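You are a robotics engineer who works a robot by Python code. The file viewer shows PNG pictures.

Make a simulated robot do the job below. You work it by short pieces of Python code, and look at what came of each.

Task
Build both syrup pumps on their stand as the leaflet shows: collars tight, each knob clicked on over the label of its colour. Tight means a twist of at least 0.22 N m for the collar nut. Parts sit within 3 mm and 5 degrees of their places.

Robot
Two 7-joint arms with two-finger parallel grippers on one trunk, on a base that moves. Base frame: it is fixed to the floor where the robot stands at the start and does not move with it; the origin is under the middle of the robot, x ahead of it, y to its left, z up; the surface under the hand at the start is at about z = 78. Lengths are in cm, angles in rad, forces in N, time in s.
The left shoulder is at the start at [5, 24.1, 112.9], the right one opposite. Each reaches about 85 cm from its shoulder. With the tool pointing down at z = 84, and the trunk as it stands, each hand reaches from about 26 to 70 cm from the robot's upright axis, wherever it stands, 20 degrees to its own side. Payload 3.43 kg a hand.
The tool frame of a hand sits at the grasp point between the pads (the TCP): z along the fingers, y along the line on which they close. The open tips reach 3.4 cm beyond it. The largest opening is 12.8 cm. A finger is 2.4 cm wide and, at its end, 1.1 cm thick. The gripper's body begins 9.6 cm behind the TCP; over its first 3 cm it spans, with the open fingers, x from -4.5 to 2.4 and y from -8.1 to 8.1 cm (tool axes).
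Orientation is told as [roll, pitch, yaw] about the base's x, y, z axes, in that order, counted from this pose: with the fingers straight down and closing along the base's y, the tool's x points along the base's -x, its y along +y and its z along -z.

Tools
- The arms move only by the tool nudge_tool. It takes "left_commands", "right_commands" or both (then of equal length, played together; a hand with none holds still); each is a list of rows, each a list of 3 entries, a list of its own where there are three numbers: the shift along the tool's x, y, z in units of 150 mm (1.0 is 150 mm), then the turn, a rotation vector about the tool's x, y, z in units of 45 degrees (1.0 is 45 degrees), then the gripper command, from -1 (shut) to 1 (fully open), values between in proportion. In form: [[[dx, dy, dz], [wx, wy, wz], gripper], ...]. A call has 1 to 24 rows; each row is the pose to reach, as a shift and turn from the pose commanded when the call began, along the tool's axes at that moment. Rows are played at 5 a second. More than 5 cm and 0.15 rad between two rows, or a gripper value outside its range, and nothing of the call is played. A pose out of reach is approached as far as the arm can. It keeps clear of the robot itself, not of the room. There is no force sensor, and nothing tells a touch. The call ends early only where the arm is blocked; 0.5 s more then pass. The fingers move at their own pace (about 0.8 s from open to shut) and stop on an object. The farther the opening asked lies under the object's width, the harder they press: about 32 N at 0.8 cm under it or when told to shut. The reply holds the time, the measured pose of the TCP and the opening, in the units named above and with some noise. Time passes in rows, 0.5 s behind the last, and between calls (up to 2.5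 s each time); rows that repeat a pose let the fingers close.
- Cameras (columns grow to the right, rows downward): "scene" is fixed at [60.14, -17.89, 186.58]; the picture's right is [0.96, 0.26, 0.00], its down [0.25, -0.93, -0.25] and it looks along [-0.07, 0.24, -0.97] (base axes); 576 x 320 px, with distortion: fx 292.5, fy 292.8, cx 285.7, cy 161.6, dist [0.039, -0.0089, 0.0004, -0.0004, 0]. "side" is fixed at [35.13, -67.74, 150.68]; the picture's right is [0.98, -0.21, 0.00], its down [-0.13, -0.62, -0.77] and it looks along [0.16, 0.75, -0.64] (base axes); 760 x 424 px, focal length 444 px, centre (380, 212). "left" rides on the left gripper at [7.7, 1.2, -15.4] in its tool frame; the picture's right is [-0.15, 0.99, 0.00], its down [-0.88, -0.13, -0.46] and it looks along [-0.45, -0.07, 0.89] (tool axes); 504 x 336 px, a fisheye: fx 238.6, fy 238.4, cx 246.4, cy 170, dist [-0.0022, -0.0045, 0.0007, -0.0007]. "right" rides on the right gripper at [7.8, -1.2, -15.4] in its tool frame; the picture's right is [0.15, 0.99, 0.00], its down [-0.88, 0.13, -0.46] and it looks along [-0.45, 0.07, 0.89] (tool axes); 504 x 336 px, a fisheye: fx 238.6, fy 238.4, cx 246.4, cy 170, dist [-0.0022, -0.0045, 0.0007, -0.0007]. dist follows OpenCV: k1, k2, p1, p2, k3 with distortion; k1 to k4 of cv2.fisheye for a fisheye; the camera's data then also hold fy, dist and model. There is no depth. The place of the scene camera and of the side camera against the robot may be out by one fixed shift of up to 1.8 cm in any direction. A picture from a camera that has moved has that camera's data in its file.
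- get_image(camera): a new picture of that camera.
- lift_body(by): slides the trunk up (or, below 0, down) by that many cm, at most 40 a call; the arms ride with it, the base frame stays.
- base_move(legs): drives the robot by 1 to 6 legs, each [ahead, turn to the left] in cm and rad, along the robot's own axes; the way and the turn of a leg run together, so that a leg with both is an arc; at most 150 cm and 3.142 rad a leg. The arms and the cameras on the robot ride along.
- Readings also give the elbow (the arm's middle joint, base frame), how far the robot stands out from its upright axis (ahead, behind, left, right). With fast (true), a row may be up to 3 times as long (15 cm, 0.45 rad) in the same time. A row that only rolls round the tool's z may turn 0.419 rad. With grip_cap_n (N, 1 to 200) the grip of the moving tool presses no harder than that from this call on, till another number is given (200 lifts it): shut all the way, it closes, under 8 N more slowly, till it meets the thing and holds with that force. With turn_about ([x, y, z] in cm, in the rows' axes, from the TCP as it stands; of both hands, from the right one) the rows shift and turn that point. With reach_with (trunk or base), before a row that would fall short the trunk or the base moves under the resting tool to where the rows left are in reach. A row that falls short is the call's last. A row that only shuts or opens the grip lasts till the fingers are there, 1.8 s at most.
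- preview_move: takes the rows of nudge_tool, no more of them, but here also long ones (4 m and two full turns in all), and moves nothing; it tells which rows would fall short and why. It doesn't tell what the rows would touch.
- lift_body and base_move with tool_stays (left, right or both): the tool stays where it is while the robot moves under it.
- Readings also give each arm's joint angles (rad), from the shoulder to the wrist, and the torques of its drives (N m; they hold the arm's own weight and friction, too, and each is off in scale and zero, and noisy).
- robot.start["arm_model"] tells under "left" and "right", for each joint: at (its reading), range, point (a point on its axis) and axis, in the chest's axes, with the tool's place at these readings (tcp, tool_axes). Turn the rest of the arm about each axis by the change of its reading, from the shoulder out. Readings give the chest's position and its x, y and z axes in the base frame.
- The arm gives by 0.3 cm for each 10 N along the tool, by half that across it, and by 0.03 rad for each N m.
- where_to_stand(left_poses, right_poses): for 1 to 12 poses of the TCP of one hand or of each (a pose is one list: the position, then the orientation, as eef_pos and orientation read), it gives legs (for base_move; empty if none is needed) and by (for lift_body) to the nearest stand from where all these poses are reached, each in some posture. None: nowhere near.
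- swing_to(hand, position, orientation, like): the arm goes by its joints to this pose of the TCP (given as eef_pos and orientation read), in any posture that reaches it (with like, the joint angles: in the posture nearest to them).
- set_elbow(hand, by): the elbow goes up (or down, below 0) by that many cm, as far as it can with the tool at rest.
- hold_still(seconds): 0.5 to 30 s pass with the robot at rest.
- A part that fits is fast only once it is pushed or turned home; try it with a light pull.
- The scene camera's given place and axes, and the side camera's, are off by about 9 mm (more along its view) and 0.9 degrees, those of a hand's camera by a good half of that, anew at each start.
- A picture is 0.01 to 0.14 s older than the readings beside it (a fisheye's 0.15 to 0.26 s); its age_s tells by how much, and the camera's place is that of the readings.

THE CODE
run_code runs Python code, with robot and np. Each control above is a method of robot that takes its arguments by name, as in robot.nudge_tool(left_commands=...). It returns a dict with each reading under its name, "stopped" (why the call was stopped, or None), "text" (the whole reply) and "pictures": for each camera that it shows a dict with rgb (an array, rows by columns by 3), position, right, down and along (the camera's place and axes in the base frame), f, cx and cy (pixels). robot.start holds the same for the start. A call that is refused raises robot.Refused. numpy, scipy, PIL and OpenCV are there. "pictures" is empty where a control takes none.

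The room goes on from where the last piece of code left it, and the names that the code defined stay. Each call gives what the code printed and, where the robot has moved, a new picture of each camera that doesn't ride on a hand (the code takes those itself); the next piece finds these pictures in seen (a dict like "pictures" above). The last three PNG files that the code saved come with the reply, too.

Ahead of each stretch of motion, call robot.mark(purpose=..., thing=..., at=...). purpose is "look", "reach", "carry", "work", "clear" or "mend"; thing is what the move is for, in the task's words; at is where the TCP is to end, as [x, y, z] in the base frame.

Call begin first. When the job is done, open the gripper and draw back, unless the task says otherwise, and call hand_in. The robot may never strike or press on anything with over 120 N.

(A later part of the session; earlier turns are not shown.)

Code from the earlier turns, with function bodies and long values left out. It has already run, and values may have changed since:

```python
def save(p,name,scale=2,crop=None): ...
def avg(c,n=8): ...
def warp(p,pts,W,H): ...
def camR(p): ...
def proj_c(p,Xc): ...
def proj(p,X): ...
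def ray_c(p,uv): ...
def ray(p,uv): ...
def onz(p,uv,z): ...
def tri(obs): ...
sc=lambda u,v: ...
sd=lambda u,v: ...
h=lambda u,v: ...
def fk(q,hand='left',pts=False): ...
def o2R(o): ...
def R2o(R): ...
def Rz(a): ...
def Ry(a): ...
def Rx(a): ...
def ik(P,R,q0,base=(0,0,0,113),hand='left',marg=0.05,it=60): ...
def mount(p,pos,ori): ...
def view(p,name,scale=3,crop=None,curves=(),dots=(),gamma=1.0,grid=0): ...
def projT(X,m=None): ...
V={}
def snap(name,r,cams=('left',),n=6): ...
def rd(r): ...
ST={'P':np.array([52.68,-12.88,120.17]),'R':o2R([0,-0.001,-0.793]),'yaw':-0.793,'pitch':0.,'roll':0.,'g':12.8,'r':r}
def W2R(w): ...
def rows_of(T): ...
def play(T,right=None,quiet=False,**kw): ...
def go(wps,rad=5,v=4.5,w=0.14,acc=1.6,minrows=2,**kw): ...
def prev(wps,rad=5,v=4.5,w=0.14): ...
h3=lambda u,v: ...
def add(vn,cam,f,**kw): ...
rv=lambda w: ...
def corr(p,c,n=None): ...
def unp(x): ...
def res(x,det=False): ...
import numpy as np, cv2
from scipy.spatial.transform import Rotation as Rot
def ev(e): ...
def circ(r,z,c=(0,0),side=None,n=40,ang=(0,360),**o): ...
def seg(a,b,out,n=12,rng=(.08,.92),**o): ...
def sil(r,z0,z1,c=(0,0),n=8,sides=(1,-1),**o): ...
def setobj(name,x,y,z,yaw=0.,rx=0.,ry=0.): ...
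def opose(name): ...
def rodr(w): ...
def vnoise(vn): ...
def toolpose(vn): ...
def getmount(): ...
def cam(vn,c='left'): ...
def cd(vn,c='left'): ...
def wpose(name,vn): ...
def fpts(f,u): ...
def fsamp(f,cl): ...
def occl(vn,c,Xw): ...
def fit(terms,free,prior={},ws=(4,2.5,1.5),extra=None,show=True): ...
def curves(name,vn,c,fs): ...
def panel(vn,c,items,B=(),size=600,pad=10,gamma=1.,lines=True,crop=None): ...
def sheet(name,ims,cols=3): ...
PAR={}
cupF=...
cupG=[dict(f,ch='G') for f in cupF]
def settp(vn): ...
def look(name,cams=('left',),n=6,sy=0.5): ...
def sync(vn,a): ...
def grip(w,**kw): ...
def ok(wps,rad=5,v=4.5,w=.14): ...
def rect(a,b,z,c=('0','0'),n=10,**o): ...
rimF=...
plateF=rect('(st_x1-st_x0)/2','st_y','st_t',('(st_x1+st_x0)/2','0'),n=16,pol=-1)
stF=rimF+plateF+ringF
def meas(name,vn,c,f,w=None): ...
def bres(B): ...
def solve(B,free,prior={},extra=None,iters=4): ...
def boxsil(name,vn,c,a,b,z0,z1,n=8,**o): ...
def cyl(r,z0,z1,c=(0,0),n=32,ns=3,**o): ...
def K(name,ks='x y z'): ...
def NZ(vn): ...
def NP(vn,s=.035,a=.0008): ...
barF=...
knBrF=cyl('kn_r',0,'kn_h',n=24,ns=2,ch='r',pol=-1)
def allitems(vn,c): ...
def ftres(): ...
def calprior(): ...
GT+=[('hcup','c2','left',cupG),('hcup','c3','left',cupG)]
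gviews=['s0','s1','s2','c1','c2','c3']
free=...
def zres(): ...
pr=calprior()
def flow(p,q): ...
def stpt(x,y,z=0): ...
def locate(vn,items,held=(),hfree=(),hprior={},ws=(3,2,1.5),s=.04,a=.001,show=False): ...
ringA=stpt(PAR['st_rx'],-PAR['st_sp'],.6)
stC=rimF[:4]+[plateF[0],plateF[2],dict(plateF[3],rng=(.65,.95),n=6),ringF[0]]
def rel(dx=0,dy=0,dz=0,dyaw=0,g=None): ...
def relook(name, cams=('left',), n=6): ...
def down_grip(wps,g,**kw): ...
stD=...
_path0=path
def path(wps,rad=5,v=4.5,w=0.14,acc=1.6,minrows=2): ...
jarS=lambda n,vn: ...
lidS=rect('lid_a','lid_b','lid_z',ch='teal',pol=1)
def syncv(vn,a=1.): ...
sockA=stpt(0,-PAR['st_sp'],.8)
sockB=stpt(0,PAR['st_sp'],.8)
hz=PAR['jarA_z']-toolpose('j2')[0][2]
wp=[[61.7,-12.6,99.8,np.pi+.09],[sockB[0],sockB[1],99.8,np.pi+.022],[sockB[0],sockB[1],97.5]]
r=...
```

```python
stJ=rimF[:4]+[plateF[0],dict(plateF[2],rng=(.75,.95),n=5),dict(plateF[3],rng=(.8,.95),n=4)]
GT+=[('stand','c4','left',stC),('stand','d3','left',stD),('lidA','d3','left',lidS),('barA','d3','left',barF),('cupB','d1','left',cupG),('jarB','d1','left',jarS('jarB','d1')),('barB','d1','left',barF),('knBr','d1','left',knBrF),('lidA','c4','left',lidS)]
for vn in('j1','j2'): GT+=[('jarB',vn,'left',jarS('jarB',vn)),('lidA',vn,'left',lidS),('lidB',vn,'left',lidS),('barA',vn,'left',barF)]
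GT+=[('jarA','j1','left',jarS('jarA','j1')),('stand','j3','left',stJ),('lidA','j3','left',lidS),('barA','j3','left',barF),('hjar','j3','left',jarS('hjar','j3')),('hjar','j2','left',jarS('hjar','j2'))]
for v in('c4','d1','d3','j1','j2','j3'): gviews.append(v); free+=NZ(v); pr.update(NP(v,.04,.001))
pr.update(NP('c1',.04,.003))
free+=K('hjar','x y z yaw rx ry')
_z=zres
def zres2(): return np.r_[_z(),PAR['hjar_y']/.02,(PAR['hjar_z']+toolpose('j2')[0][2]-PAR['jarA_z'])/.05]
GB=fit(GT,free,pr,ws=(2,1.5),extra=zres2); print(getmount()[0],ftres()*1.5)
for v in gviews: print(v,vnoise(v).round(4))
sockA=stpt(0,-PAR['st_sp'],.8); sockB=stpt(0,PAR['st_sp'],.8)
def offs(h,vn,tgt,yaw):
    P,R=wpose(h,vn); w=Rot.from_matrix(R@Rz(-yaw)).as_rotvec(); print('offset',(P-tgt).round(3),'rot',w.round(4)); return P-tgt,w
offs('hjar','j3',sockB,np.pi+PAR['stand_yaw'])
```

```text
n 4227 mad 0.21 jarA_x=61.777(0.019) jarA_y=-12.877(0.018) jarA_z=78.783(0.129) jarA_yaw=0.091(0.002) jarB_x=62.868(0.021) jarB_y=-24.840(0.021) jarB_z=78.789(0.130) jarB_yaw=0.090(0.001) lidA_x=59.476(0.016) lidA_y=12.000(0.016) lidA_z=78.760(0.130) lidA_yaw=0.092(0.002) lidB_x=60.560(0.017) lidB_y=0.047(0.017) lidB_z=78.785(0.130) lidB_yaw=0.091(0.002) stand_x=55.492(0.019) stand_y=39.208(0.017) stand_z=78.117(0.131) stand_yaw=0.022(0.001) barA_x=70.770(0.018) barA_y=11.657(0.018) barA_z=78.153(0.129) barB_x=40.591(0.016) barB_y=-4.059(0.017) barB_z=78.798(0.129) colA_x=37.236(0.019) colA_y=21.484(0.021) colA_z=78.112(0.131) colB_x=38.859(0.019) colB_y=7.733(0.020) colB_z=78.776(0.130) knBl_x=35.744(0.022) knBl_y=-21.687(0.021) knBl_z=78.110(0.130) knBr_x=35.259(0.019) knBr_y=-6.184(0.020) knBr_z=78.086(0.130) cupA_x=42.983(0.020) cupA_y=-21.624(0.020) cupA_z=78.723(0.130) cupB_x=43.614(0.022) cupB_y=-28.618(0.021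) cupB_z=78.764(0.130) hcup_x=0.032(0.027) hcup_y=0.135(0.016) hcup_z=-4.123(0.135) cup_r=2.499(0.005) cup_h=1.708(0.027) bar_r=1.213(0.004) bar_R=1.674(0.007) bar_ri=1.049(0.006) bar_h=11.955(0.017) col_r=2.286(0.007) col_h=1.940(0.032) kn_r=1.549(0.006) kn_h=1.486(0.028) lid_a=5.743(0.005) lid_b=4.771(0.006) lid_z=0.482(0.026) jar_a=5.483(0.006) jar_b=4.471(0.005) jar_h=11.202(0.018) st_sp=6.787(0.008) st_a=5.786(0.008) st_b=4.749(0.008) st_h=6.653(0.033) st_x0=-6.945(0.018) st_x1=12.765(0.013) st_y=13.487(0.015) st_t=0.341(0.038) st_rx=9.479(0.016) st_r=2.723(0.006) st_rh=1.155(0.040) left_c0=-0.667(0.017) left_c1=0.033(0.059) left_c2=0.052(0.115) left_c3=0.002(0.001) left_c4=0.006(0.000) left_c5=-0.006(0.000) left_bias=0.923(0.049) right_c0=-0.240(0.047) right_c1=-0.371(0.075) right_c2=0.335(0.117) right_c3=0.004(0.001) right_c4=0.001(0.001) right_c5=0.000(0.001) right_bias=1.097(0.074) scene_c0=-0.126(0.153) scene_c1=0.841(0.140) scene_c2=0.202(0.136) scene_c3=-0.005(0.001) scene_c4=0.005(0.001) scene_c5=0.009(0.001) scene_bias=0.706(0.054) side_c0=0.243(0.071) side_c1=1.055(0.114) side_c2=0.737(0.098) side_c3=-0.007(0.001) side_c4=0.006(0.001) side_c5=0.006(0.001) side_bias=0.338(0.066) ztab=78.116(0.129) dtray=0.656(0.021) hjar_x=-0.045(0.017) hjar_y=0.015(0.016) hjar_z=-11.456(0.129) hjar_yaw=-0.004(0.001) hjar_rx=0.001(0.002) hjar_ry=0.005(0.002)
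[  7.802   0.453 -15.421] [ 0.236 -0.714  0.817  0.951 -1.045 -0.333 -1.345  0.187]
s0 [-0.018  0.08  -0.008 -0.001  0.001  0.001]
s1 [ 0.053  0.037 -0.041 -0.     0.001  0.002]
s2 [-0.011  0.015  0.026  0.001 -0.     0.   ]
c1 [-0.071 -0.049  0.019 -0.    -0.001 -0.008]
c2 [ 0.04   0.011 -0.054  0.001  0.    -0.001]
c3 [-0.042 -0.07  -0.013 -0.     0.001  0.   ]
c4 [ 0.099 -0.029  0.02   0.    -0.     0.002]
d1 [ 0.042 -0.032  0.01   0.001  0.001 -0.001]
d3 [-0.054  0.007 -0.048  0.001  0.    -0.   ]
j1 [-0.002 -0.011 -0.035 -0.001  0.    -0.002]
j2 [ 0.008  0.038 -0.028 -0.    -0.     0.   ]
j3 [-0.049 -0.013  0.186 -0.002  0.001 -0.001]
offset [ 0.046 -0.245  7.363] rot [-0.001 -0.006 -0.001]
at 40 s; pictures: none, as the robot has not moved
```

```python
import inspect
def _path0(wps,rad=5,v=4.5,w=0.14,acc=1.6,minrows=2):
    cur=np.r_[ST['P'],ST['yaw'],ST['pitch'],ST['g'],ST['roll']]
    W=[cur]
    for q in wps:
        q=list(q)+[None]*(7-len(q)); W.append(np.array([W[-1][i] if q[i] is None else q[i] for i in range(7)],float))
    W=np.array(W); rads=rad if hasattr(rad,'__len__') else [rad]*len(W)
    pts=[W[0]]
    for i in range(1,len(W)-1):
        a,b,c=W[i-1],W[i],W[i+1]; la=np.linalg.norm((b-a)[:3])+1e-9; lc=np.linalg.norm((c-b)[:3])+1e-9
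        fa=min(rads[i-1]/la,0.5 if i>1 else 0.8); fc=min(rads[i-1]/lc,0.5 if i<len(W)-2 else 0.8)
        p0=b+(a-b)*fa; p2=b+(c-b)*fc
        for t in np.linspace(0,1,15): pts.append((1-t)**2*p0+2*t*(1-t)*b+t*t*p2)
    pts.append(W[-1]); pts=np.array(pts); d=np.diff(pts,axis=0)
    ds=np.maximum(np.linalg.norm(d[:,:3],axis=1)/v,np.linalg.norm(d[:,[3,4,6]],axis=1)/w)+1e-9
    s=np.r_[0,np.cumsum(ds)]; L=s[-1]; n=minrows
    while True:
        k=np.arange(n); sp=np.minimum(1,np.minimum((k+1)/(acc+1),((n-k)/4.2)**1.9))
        if sp.sum()>=L: break
        n+=1
    u=np.cumsum(sp)/sp.sum()*L
    return np.array([np.interp(u,s,pts[:,j]) for j in range(7)]).T
r=go([rel(-.04,.2,-.3),rel(-.04,.2,-1.05)],rad=.2,v=.8); look('j4',sy=0)
B=locate('j4',[('stand',stJ),('lidA',lidS),('barA',barF)],[('hjar',jarS('hjar','j4'))],K('hjar','x yaw'))
d,w=offs('hjar','j4',sockB,np.pi+PAR['stand_yaw'])
if np.abs(d[:2]).max()<.13:
    r=go([rel(-d[0],-d[1],-.3),rel(-d[0],-d[1],-1.5)],rad=.2,v=.7)
    if r['left_eef_pos'][2]-ST['P'][2]<.35:
        r=go([rel(0,0,-(d[2]-1.5)-.05)],v=2); look('j5',sy=0)
        B=locate('j5',[('stand',stJ),('lidA',lidS),('barA',barF)],[('hjar',jarS('hjar','j5'))],K('hjar','x yaw')); offs('hjar','j5',sockB,np.pi+PAR['stand_yaw'])
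        sheet('a.png',[panel('j5','left',[('stand',stF),('hjar',jarS('hjar','j5'))],B,size=1200,crop=(130,0,460,330),gamma=.8)])
```

```text
rows 5 cmd [55.295 46.205 96.45   3.164  0.     7.5    0.   ] dev [ 0.09 -0.11  0.13] [ 0.002 -0.001  0.002]
t 41.6 stopped None pos [55.38, 46.09, 96.58] ori [-0.002, 0.001, -3.118] grip 8.94 
 q [1.712, 2.283, -1.621, 1.484, -1.67, 1.618, 0.019] tq [-3.47, -1.18, 6.93, 1.45, -0.05, -0.08, -0.09] elb [25.26, 43.99, 119.18] chest [-0.05, 0.02, 121.81] base [0.15, 0.01, -0.796]
j4 pose [55.3  46.07 96.56] [-0.002  0.001 -3.117] dev [ 0.   -0.14  0.11] [ 0.002 -0.001  0.002]
locate j4 n 147 mad 0.22 noise [ 0.046  0.018  0.1    0.    -0.001  0.001] {'hjar_x': -0.046, 'hjar_yaw': -0.004}
offset [0.059 0.103 6.287] rot [ 0.001 -0.006  0.   ]
rows 6 cmd [55.236 46.102 94.95   3.164  0.     7.5    0.   ] dev [-0.01 -0.04  0.22] [-0.002 -0.003  0.002]
t 43.1 stopped None pos [55.23, 46.06, 95.17] ori [0.002, 0.003, -3.118] grip 8.94 
 q [1.723, 2.288, -1.669, 1.48, -1.669, 1.578, 0.014] tq [-4.18, -0.82, 6.89, 1.1, -0.53, 0.09, -0.02] elb [25.5, 43.72, 118.7] chest [-0.05, -0.0, 121.81] base [0.15, 0.01, -0.796]
rows 6 cmd [55.236 46.102 90.113  3.164  0.     7.5    0.   ] dev [ 0.05 -0.21  0.35] [-0.001 -0.001  0.002]
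t 44.3 stopped None pos [55.29, 45.89, 90.46] ori [0.001, 0.001, -3.118] grip 8.94 
 q [1.782, 2.283, -1.82, 1.45, -1.696, 1.468, 0.009] tq [-4.93, -1.83, 5.56, 0.54, -0.69, -0.16, -0.04] elb [25.72, 43.67, 117.4] chest [-0.01, -0.17, 121.79] base [0.15, 0.01, -0.796]
j5 pose [55.3  45.93 90.42] [ 0.001 -0.    -3.118] dev [ 0.06 -0.17  0.31] [-0.001  0.     0.002]
locate j5 n 112 mad 0.22 noise [ 0.02   0.047  0.151 -0.001 -0.     0.   ] {'hjar_x': -0.042, 'hjar_yaw': -0.004}
offset [ 0.014 -0.058  0.203] rot [-0.003 -0.005 -0.001]
at 44 s; pictures: scene, side, a.png
```

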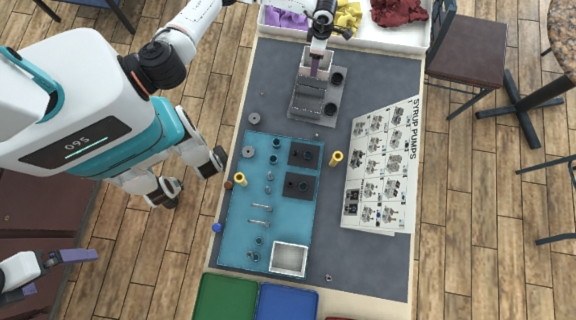

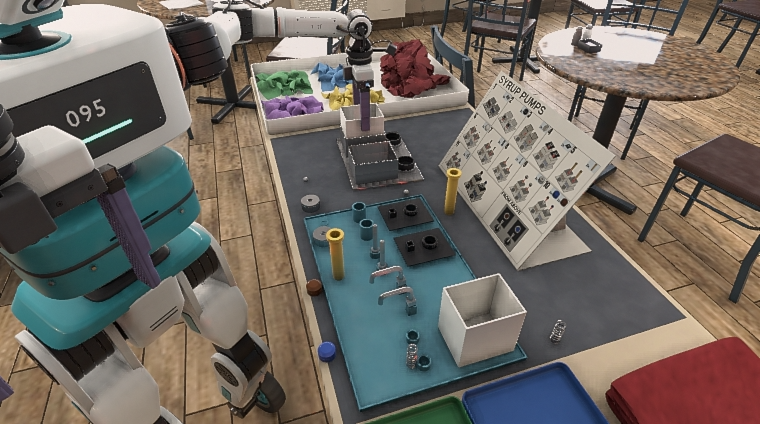

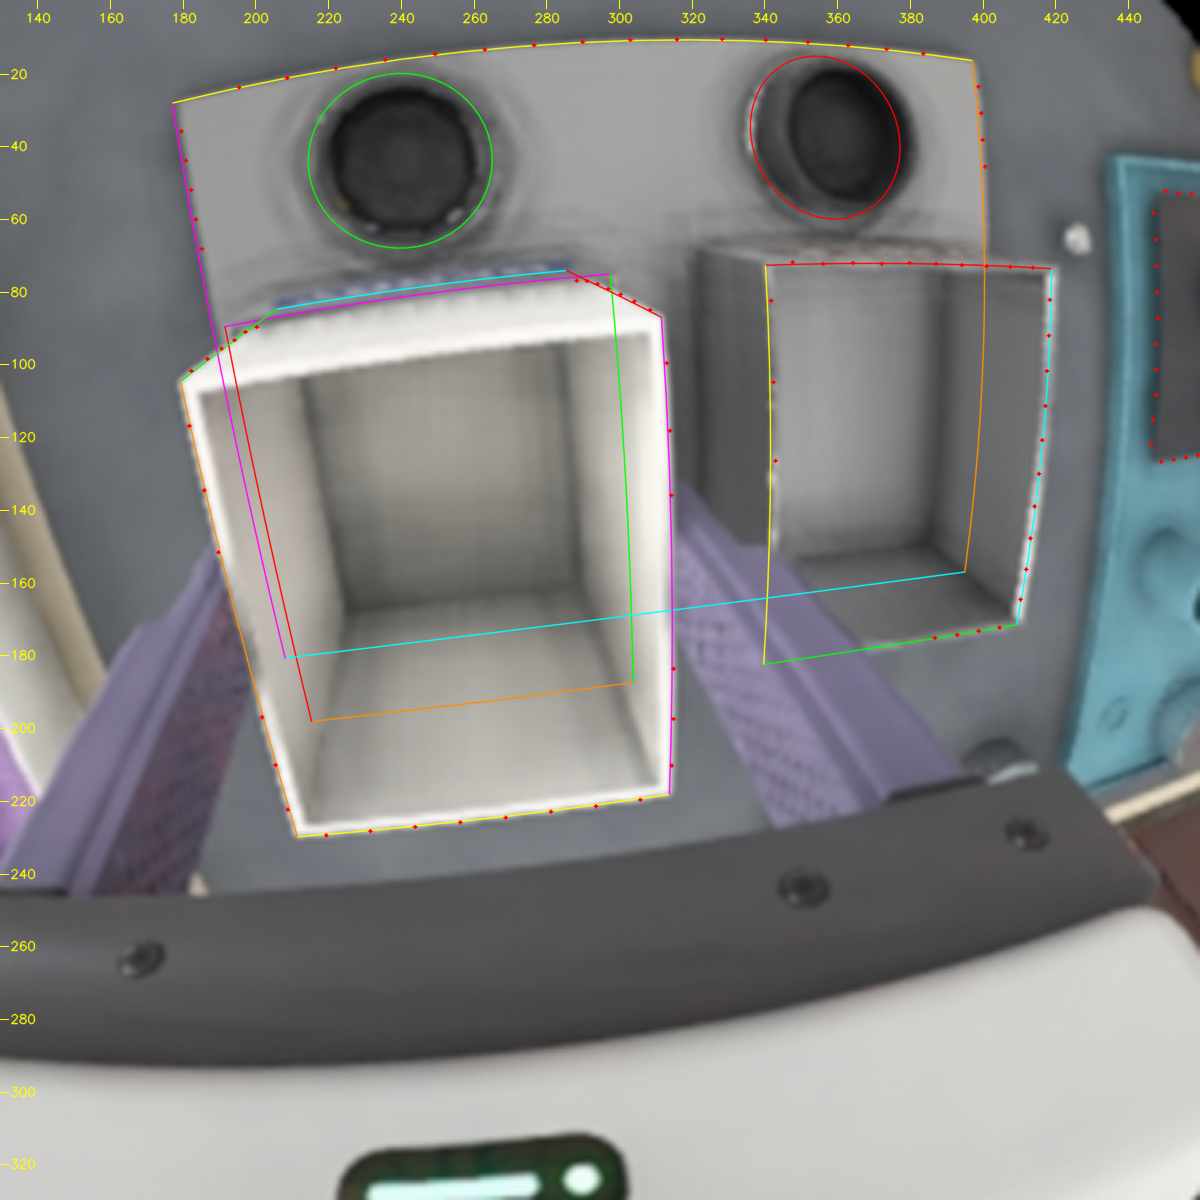

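```python
robot.mark(purpose='clear',thing='jar',at=[55.3,46,96])
r=grip(10.6); look('j6',sy=.5)
wp=[[55.3,46,96.3],[62.87,-24.84,96.3,np.pi+.09],[62.87,-24.84,90.4]]
if ok(wp,[2.6,2.6],4.8):
    robot.mark(purpose='reach',thing='jar',at=[62.87,-24.84,90.4])
    r=down_grip(wp,7.5,rad=[2.6,2.6],v=4.8); look('k2',sy=0)
    B=locate('k2',[('lidA',lidS),('lidB',lidS),('barA',barF),('jarB',jarS('jarB','k2'))]); hz=PAR['jarB_z']-toolpose('k2')[0][2]; print(hz)
    syncv('k2',.4)
    wp=[[62.8,-24.6,99.6,np.pi+.09],[sockA[0],sockA[1],99.6,np.pi+.024],[sockA[0],sockA[1],96.7]]
    if 8.5<r['left_grip_width']<9.2 and ok(wp,[5,1.5],4.5):
        robot.mark(purpose='carry',thing='jar',at=[55.6,32.4,90.5])
        r=go(wp,rad=[5,1.5],v=4.5); look('k3',('left','side','scene'),sy=0)
        setobj('hjar2',0,0,hz)
        stK=[plateF[0],dict(plateF[2],rng=(.8,.95),n=5),dict(plateF[3],rng=(.75,.95),n=4)]
        B=locate('k3',[('stand',stK),('lidA',lidS),('lidB',lidS),('barA',barF)],[('hjar2',jarS('hjar2','k3'))],K('hjar2','x y yaw rx ry'))
        d,w=offs('hjar2','k3',sockA,np.pi+PAR['stand_yaw'])
        sheet('a.png',[panel('k3','left',[('stand',stF),('hjar2',jarS('hjar2','k3'))],B,size=1400,crop=(60,0,460,330),gamma=.8)])
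```

```text
t 45.3 stopped None pos [55.31, 46.2, 90.25] ori [-0.001, 0.001, -3.118] grip 10.63 
 q [1.782, 2.283, -1.826, 1.447, -1.698, 1.464, 0.009] tq [-3.77, -2.34, 6.43, 1.94, -0.05, -0.06, -0.05] elb [25.72, 43.67, 117.4] chest [-0.0, -0.13, 121.78] base [0.15, 0.01, -0.796]
j6 pose [55.31 46.15 90.2 ] [-0.001 -0.001 -3.117] dev [0.08 0.05 0.09] [0.001 0.001 0.002]
21 rows: every row is in reach
rows 22 cmd [ 62.87  -24.84   90.4     3.232   0.      7.5     0.   ] dev [-0.01 -0.05 -0.18] [ 0.003 -0.003 -0.001]
t 50.4 stopped None pos [62.86, -24.89, 90.22] ori [-0.003, 0.003, -3.053] grip 8.94 
 q [1.518, 0.456, -1.782, 0.833, -1.45, 1.368, 1.251] tq [18.26, 0.9, 4.99, 0.72, -0.01, -0.08, -0.07] elb [49.58, 1.38, 119.8] chest [-0.12, 0.0, 121.65] base [0.15, 0.01, -0.796]
k2 pose [ 62.84 -24.88  90.16] [-0.003  0.003 -3.054] dev [-0.03 -0.04 -0.24] [ 0.003 -0.002 -0.002]
locate k2 n 137 mad 0.20 noise [-0.014  0.038  0.057 -0.003 -0.    -0.   ] {}
-11.428056666987558
19 rows: every row is in reach
rows 19 cmd [55.638 32.423 96.7    3.166  0.     7.5    0.   ] dev [-0.26  0.1   0.18] [0.003 0.    0.006]
t 54.5 stopped None pos [55.38, 32.52, 96.88] ori [-0.003, 0.0, -3.112] grip 8.94 
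 q [1.761, 2.213, -1.686, 1.859, -1.672, 1.642, 0.473] tq [-1.79, -1.93, 7.15, 1.63, -0.07, -0.05, -0.02] elb [27.81, 43.4, 118.6] chest [-0.09, -0.01, 122.05] base [0.15, 0.01, -0.796]
k3 pose [55.4  32.42 96.83] [-0.003 -0.001 -3.112] dev [-0.24 -0.    0.13] [0.003 0.001 0.005]
locate k3 n 166 mad 0.21 noise [ 0.051  0.057  0.086  0.001  0.    -0.001] {'hjar2_x': -0.018, 'hjar2_y': 0.011, 'hjar2_yaw': 0.004, 'hjar2_rx': -0.0, 'hjar2_ry': -0.002}
offset [-0.179  0.086  6.566] rot [0.004 0.003 0.011]
at 55 s; pictures: scene, side, a.png
```

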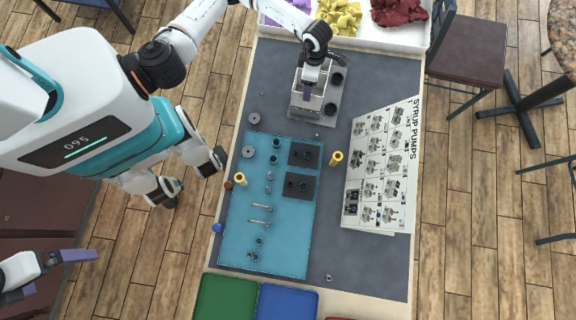

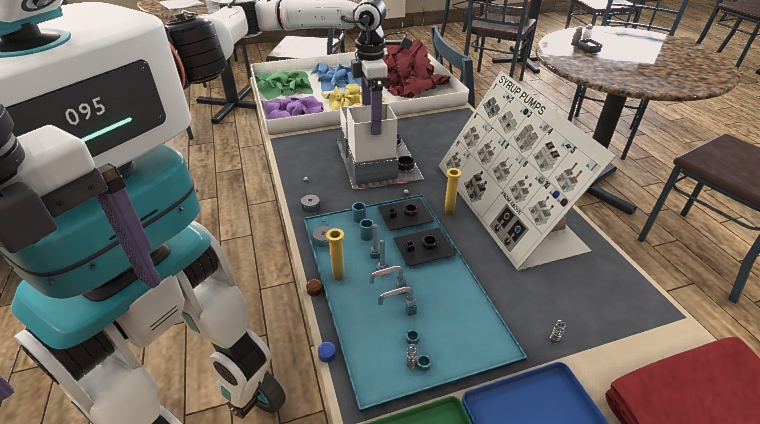

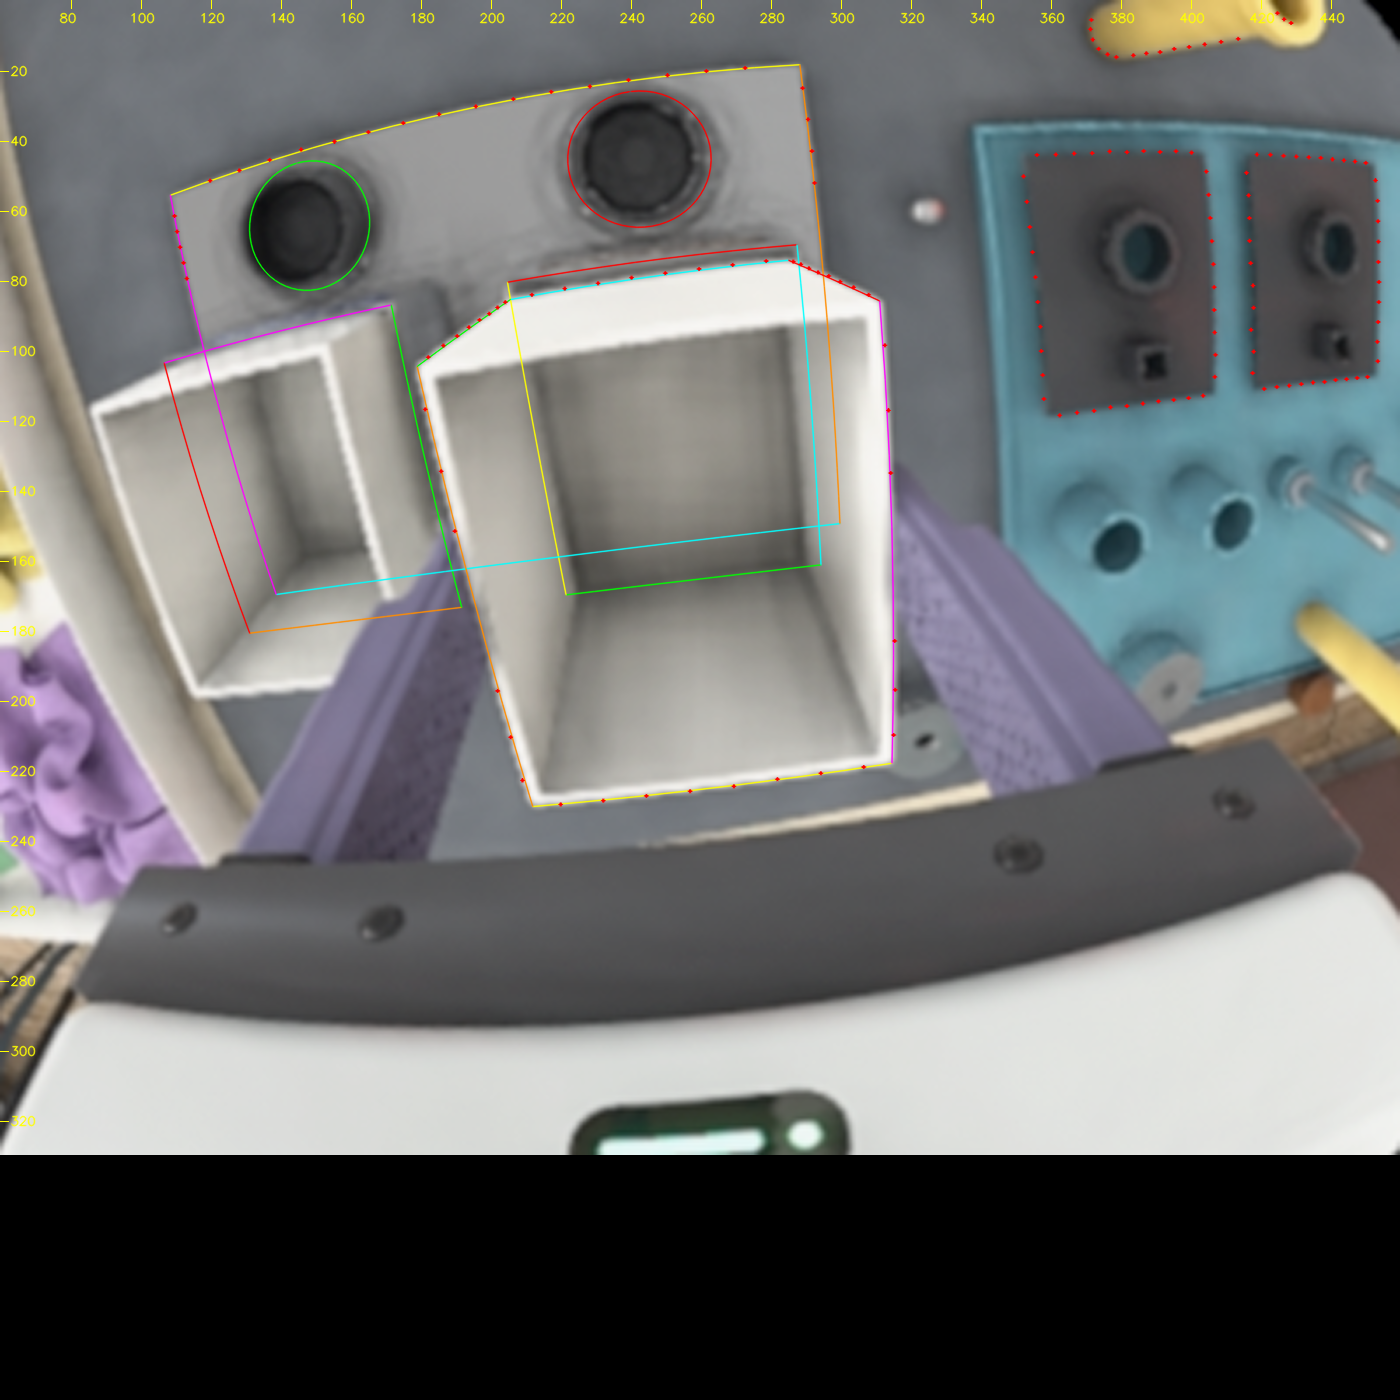

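```python
def syncv(vn,a=1.,b=.15):
    P,R=toolpose(vn); ST['P']=ST['P']+a*(P-ST['P']); ST['R']=rodr(b*Rot.from_matrix(R@ST['R'].T).as_rotvec())@ST['R']
def sync(vn,a):
    P,R=V[vn]['TP']; ST['P']=ST['P']+a*(P-ST['P']); ST['R']=rodr(.15*Rot.from_matrix(R@ST['R'].T).as_rotvec())@ST['R']
r=go([rel(.18,-.08,-.25,-.011),rel(.18,-.08,-1.6,-.011)],rad=.2,v=.6); look('k4',sy=0)
B=locate('k4',[('stand',stK),('lidA',lidS),('lidB',lidS),('barA',barF)],[('hjar2',jarS('hjar2','k4'))],K('hjar2','x yaw'))
d,w=offs('hjar2','k4',sockA,np.pi+PAR['stand_yaw'])
if d[2]<5.4:
    r=go([rel(-d[0]*.7,-d[1]*.7,-d[2]+.1)],v=2); look('k5',sy=0)
    B=locate('k5',[('stand',stK),('lidA',lidS),('lidB',lidS),('barA',barF)],[('hjar2',jarS('hjar2','k5'))],K('hjar2','x yaw')); offs('hjar2','k5',sockA,np.pi+PAR['stand_yaw'])
PAR.update(nk_x=1.5,nk_r=1.7,nk_ri=1.3,nk_z=1.9,so_x=-3.2,so_a=.75,so_ai=.5,so_z=1.9)
neckF=[circ('nk_r','nk_z','(nk_x,0)'),circ('nk_ri','nk_z','(nk_x,0)'),circ('nk_r','lid_z','(nk_x,0)')]
socF=rect('so_a','so_a','so_z',('so_x','0'))
sheet('a.png',[panel(vn,c,[(o,lidS+neckF+socF)],size=520,pad=4,gamma=.55,lines=l) for l in(0,1) for vn,c,o in(('j2','left','lidB'),('d3','left','lidA'),('k3','side','lidB'))],3)
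```

```text
rows 6 cmd [55.818 32.343 95.1    3.155  0.     7.5    0.   ] dev [-0.14  0.05  0.31] [0.004 0.002 0.004]
t 55.9 stopped None pos [55.68, 32.39, 95.41] ori [-0.004, -0.002, -3.125] grip 8.94 
 q [1.778, 2.208, -1.742, 1.848, -1.693, 1.604, 0.459] tq [-1.28, -2.94, 6.96, 1.52, -0.08, -0.06, -0.11] elb [27.99, 43.44, 118.1] chest [-0.1, -0.01, 122.02] base [0.15, 0.01, -0.796]
k4 pose [55.71 32.37 95.31] [-0.004 -0.002 -3.125] dev [-0.1   0.03  0.21] [0.004 0.002 0.004]
locate k4 n 163 mad 0.19 noise [ 0.    -0.027  0.026 -0.     0.001 -0.001] {'hjar2_x': -0.015, 'hjar2_yaw': 0.004}
offset [ 0.063 -0.046  4.989] rot [ 0.004  0.005 -0.003]
rows 6 cmd [55.774 32.376 90.211  3.155  0.     7.5    0.   ] dev [-0.13 -0.09  0.24] [ 0.006 -0.002  0.004]
t 57.3 stopped None pos [55.64, 32.29, 90.45] ori [-0.006, 0.002, -3.125] grip 8.94 
 q [1.803, 2.204, -1.906, 1.82, -1.744, 1.463, 0.459] tq [-1.36, -2.44, 5.65, 2.25, -0.17, -0.38, -0.13] elb [27.8, 43.22, 117.67] chest [-0.07, 0.07, 122.15] base [0.15, 0.01, -0.796]
k5 pose [55.68 32.25 90.46] [-0.003  0.002 -3.125] dev [-0.09 -0.12  0.25] [ 0.003 -0.002  0.004]
locate k5 n 132 mad 0.25 noise [-0.025  0.057 -0.033  0.     0.001 -0.001] {'hjar2_x': -0.017, 'hjar2_yaw': 0.003}
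offset [ 0.045 -0.087  0.082] rot [ 0.004  0.002 -0.003]
at 57 s; pictures: scene, side, a.png
```

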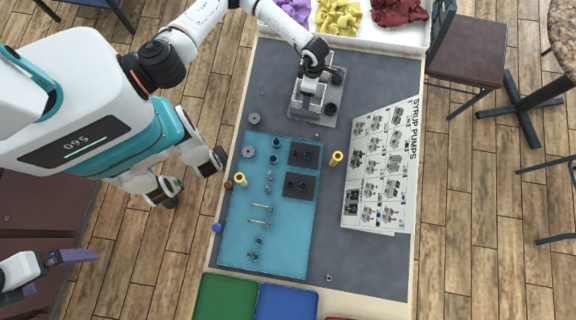

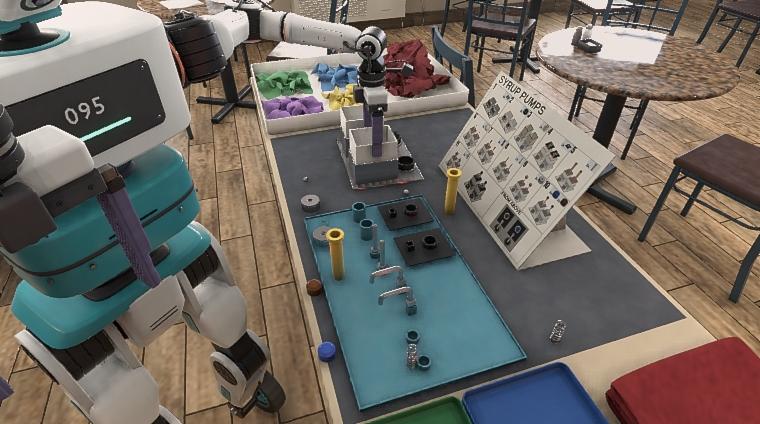

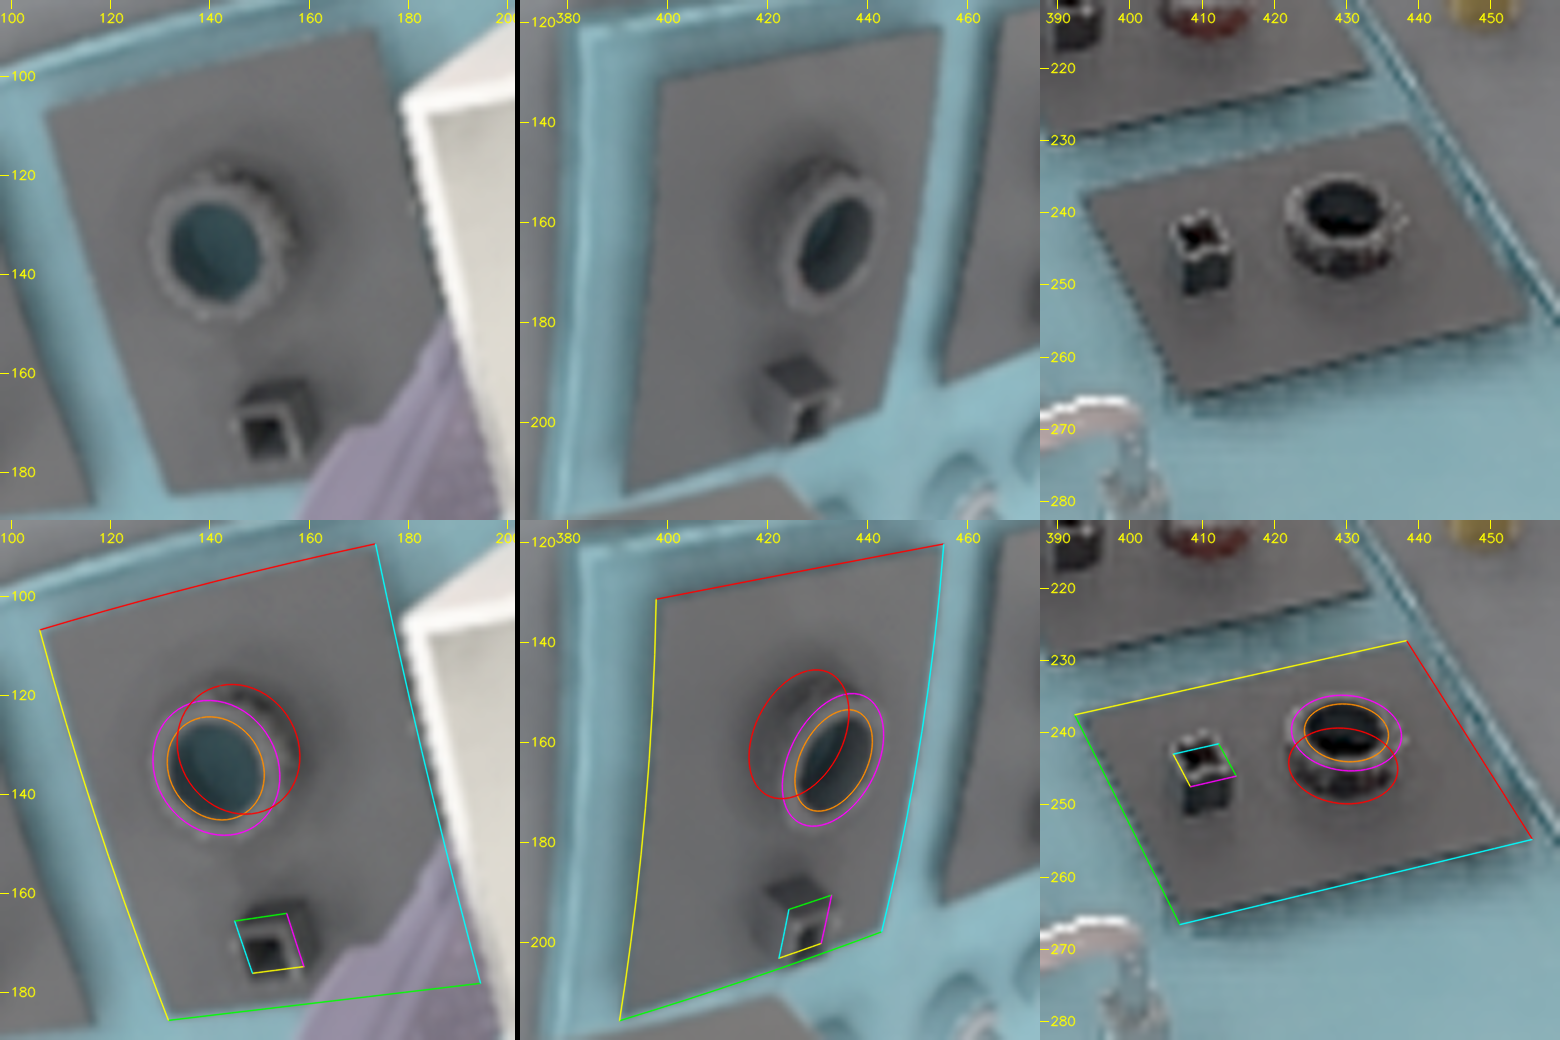

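```python
PAR.update(nk_y=0,so_y=0,so_z=2.1)
neckI=[circ('nk_ri','nk_z','(nk_x,nk_y)',ch='R',pol=1,thr=3,n=28)]
socI=rect('so_ai','so_ai','so_z',('so_x','so_y'),n=3,rng=(.3,.7),ch='R',pol=1,thr=3)
tv=[('j2','left','lidB'),('j1','left','lidB'),('j1','left','lidA'),('j2','left','lidA'),('d3','left','lidA'),('k3','left','lidA'),('k3','left','lidB'),('k5','left','lidA'),('k2','left','lidB'),('s0','right','lidB'),('s0','right','lidA'),('k3','side','lidB'),('k3','side','lidA')]
B=fit([(o,vn,c,neckI+socI) for vn,c,o in tv],'nk_x nk_y nk_z nk_ri so_x so_y so_z so_ai'.split(),ws=(2,1.5,1.2))
sheet('a.png',[panel(vn,c,[(o,neckI+socI)],B,size=380,pad=8,gamma=.55) for vn,c,o in tv[:12]],4)
```

```text
n 495 mad 0.19 nk_x=1.427(0.005) nk_y=0.024(0.005) nk_z=2.026(0.006) nk_ri=1.297(0.003) so_x=-3.392(0.009) so_y=0.047(0.010) so_z=2.381(0.012) so_ai=0.616(0.006)
at 57 s; pictures: a.png
```

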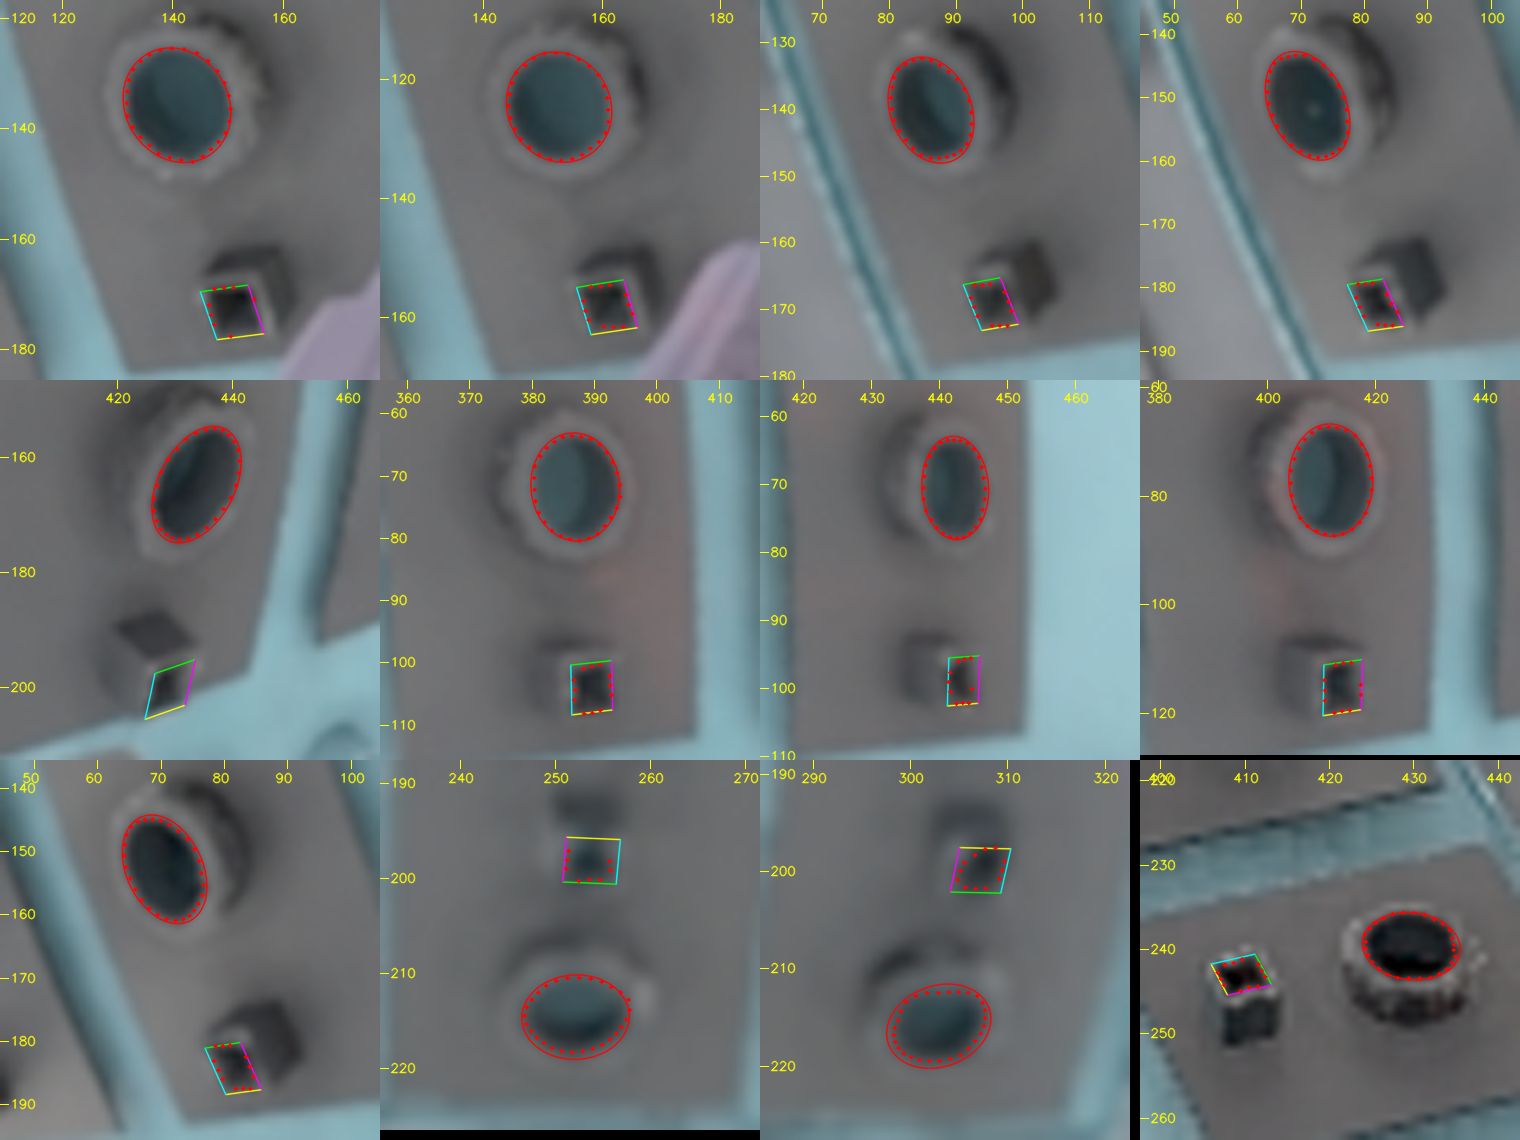

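```python
def opt(o,x=0,y=0,z=0):
    P,R=opose(o); return P+R@np.array([ev(x),ev(y),ev(z)],float)
robot.mark(purpose='clear',thing='jar',at=[55.7,32.4,96])
r=grip(10.6); look('k6',sy=.5)
n=opt('lidA','nk_x'); print(n)
wp=[[55.7,32.4,96.3],[n[0],n[1],96.3,np.pi+.092,0,5.3],[n[0],n[1],86.5]]
if ok(wp,[2.6,6],4.5):
    robot.mark(purpose='reach',thing='lid',at=[n[0],n[1],83.1])
    r=go(wp,rad=[2.6,6],v=4.5); look('l1',('left','side','scene'),sy=0)
    B=locate('l1',[('lidA',lidS+neckI+socI),('lidB',lidS+neckI+socI),('barA',barF)]); print(toolpose('l1')[0]-ST['P'])
    view(V['l1']['left'],'a.png',3,grid=20,gamma=.7,dots=[np.concatenate([b['uv'] for b in B])])
```

```text
t 58.1 stopped None pos [55.63, 32.4, 90.46] ori [-0.006, 0.002, -3.125] grip 10.63 
 q [1.801, 2.208, -1.908, 1.822, -1.745, 1.459, 0.456] tq [-1.32, -2.71, 6.83, 2.03, -0.04, -0.02, -0.09] elb [27.81, 43.16, 117.57] chest [-0.04, 0.06, 122.14] base [0.15, 0.01, -0.796]
k6 pose [55.63 32.38 90.39] [-0.004  0.002 -3.126] dev [-0.15  0.    0.18] [ 0.004 -0.002  0.003]
[60.898 12.132 78.76 ]
11 rows: every row is in reach
rows 11 cmd [60.898 12.132 86.5    3.234  0.     5.3    0.   ] dev [-0.09  0.02  0.14] [-0.     0.002  0.001]
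t 60.6 stopped None pos [60.81, 12.15, 86.64] ori [0.0, -0.002, -3.049] grip 5.26 
 q [1.574, 1.59, -1.953, 1.765, -1.648, 1.197, 1.075] tq [6.01, 1.16, 6.25, 1.42, -0.12, -0.01, -0.04] elb [43.43, 34.14, 121.2] chest [0.03, -0.04, 121.9] base [0.15, 0.01, -0.796]
l1 pose [60.85 12.07 86.52] [ 0.001 -0.    -3.05 ] dev [-0.05 -0.06  0.02] [-0.001  0.     0.   ]
locate l1 n 156 mad 0.29 noise [ 0.068  0.092  0.039 -0.001 -0.     0.001] {}
[0.021 0.029 0.061]
at 61 s; pictures: scene, side, a.png
```

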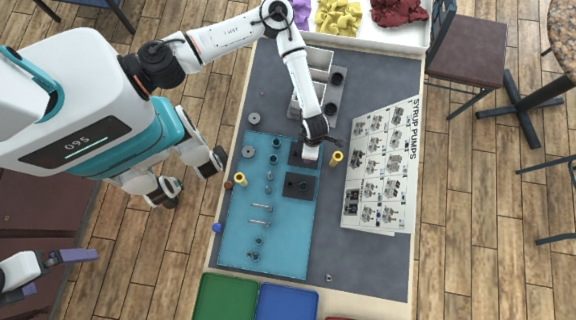

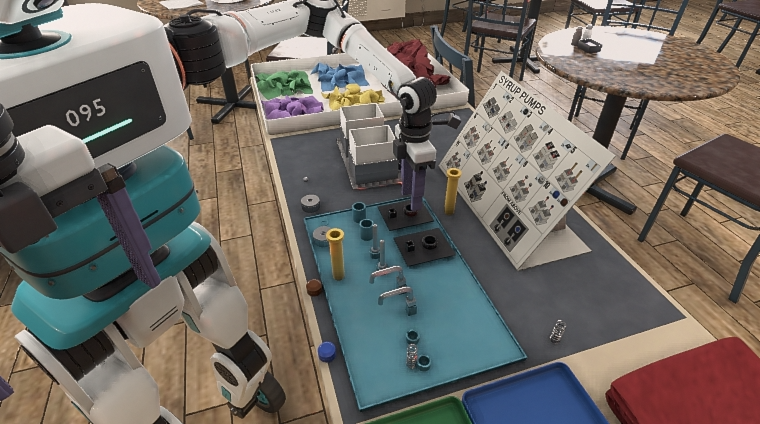

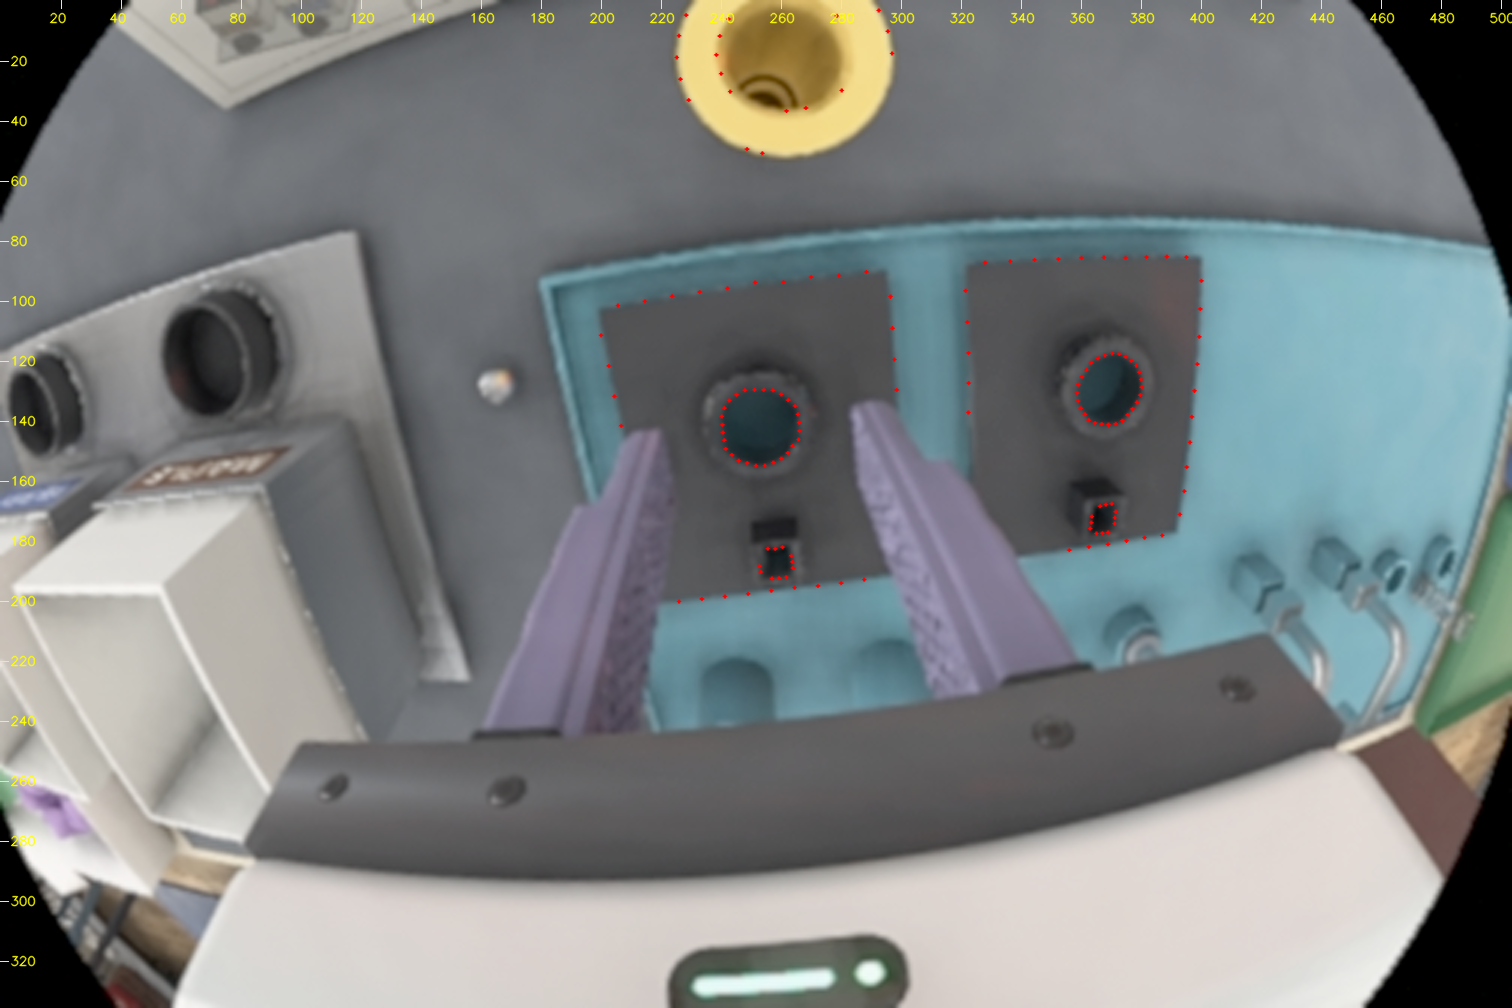

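```python
syncv('l1',.5)
r=down_grip([[n[0],n[1],83.0]],2.4,v=2.2); look('l2',sy=0)
B=locate('l2',[('lidB',lidS+neckI+socI)]); hz=PAR['lidA_z']-toolpose('l2')[0][2]; print(hz)
setobj('hlid',-1.43,0,hz,np.pi)
PAR['hlid_x']=1.43
B=fit([('hlid','l2','left',lidS+neckI+socI)],K('hlid','x y yaw'))
setobj('jar2',55.66,32.38,79.0,.02); setobj('jar1',55.35,45.98,79.0,.021)
wp=[[n[0],n[1],97,np.pi+.092],[n[0]-.5,n[1]+1.5,98.3,np.pi-.1],[54.25,32.33,98,.022],[54.25,32.33,95.4]]
if 3.2<r['left_grip_width']<4.1 and ok(wp,[1,1,1.3],4.5,.25):
    robot.mark(purpose='carry',thing='lid',at=[54.25,32.33,94.1])
    try: r=go(wp,rad=[1,1,1.3],v=4,w=.25)
    except robot.Refused as e:
        print('refused',e)
```

```text
rows 6 cmd [60.898 12.132 83.     3.234  0.     2.4    0.   ] dev [-0.08  0.08  0.01] [0.002 0.002 0.001]
t 62.4 stopped None pos [60.82, 12.21, 83.01] ori [-0.002, -0.002, -3.049] grip 3.33 
 q [1.501, 1.539, -1.997, 1.712, -1.649, 1.082, 1.079] tq [6.49, 1.8, 5.74, 1.34, 0.01, -0.17, -0.11] elb [44.73, 32.73, 120.86] chest [0.03, -0.04, 121.89] base [0.15, 0.01, -0.796]
l2 pose [60.87 12.15 82.96] [-0.001 -0.001 -3.049] dev [-0.03  0.01 -0.04] [0.001 0.001 0.001]
locate l2 n 76 mad 0.24 noise [ 0.019  0.066 -0.045  0.001 -0.     0.   ] {}
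-4.158430921748916
n 60 mad 0.47 hlid_x=1.449(0.007) hlid_y=-0.013(0.007) hlid_yaw=3.136(0.002)
20 rows: every row is in reach
refused row 5 steps farther than a row can; nothing moved
at 62 s; pictures: scene, side
```

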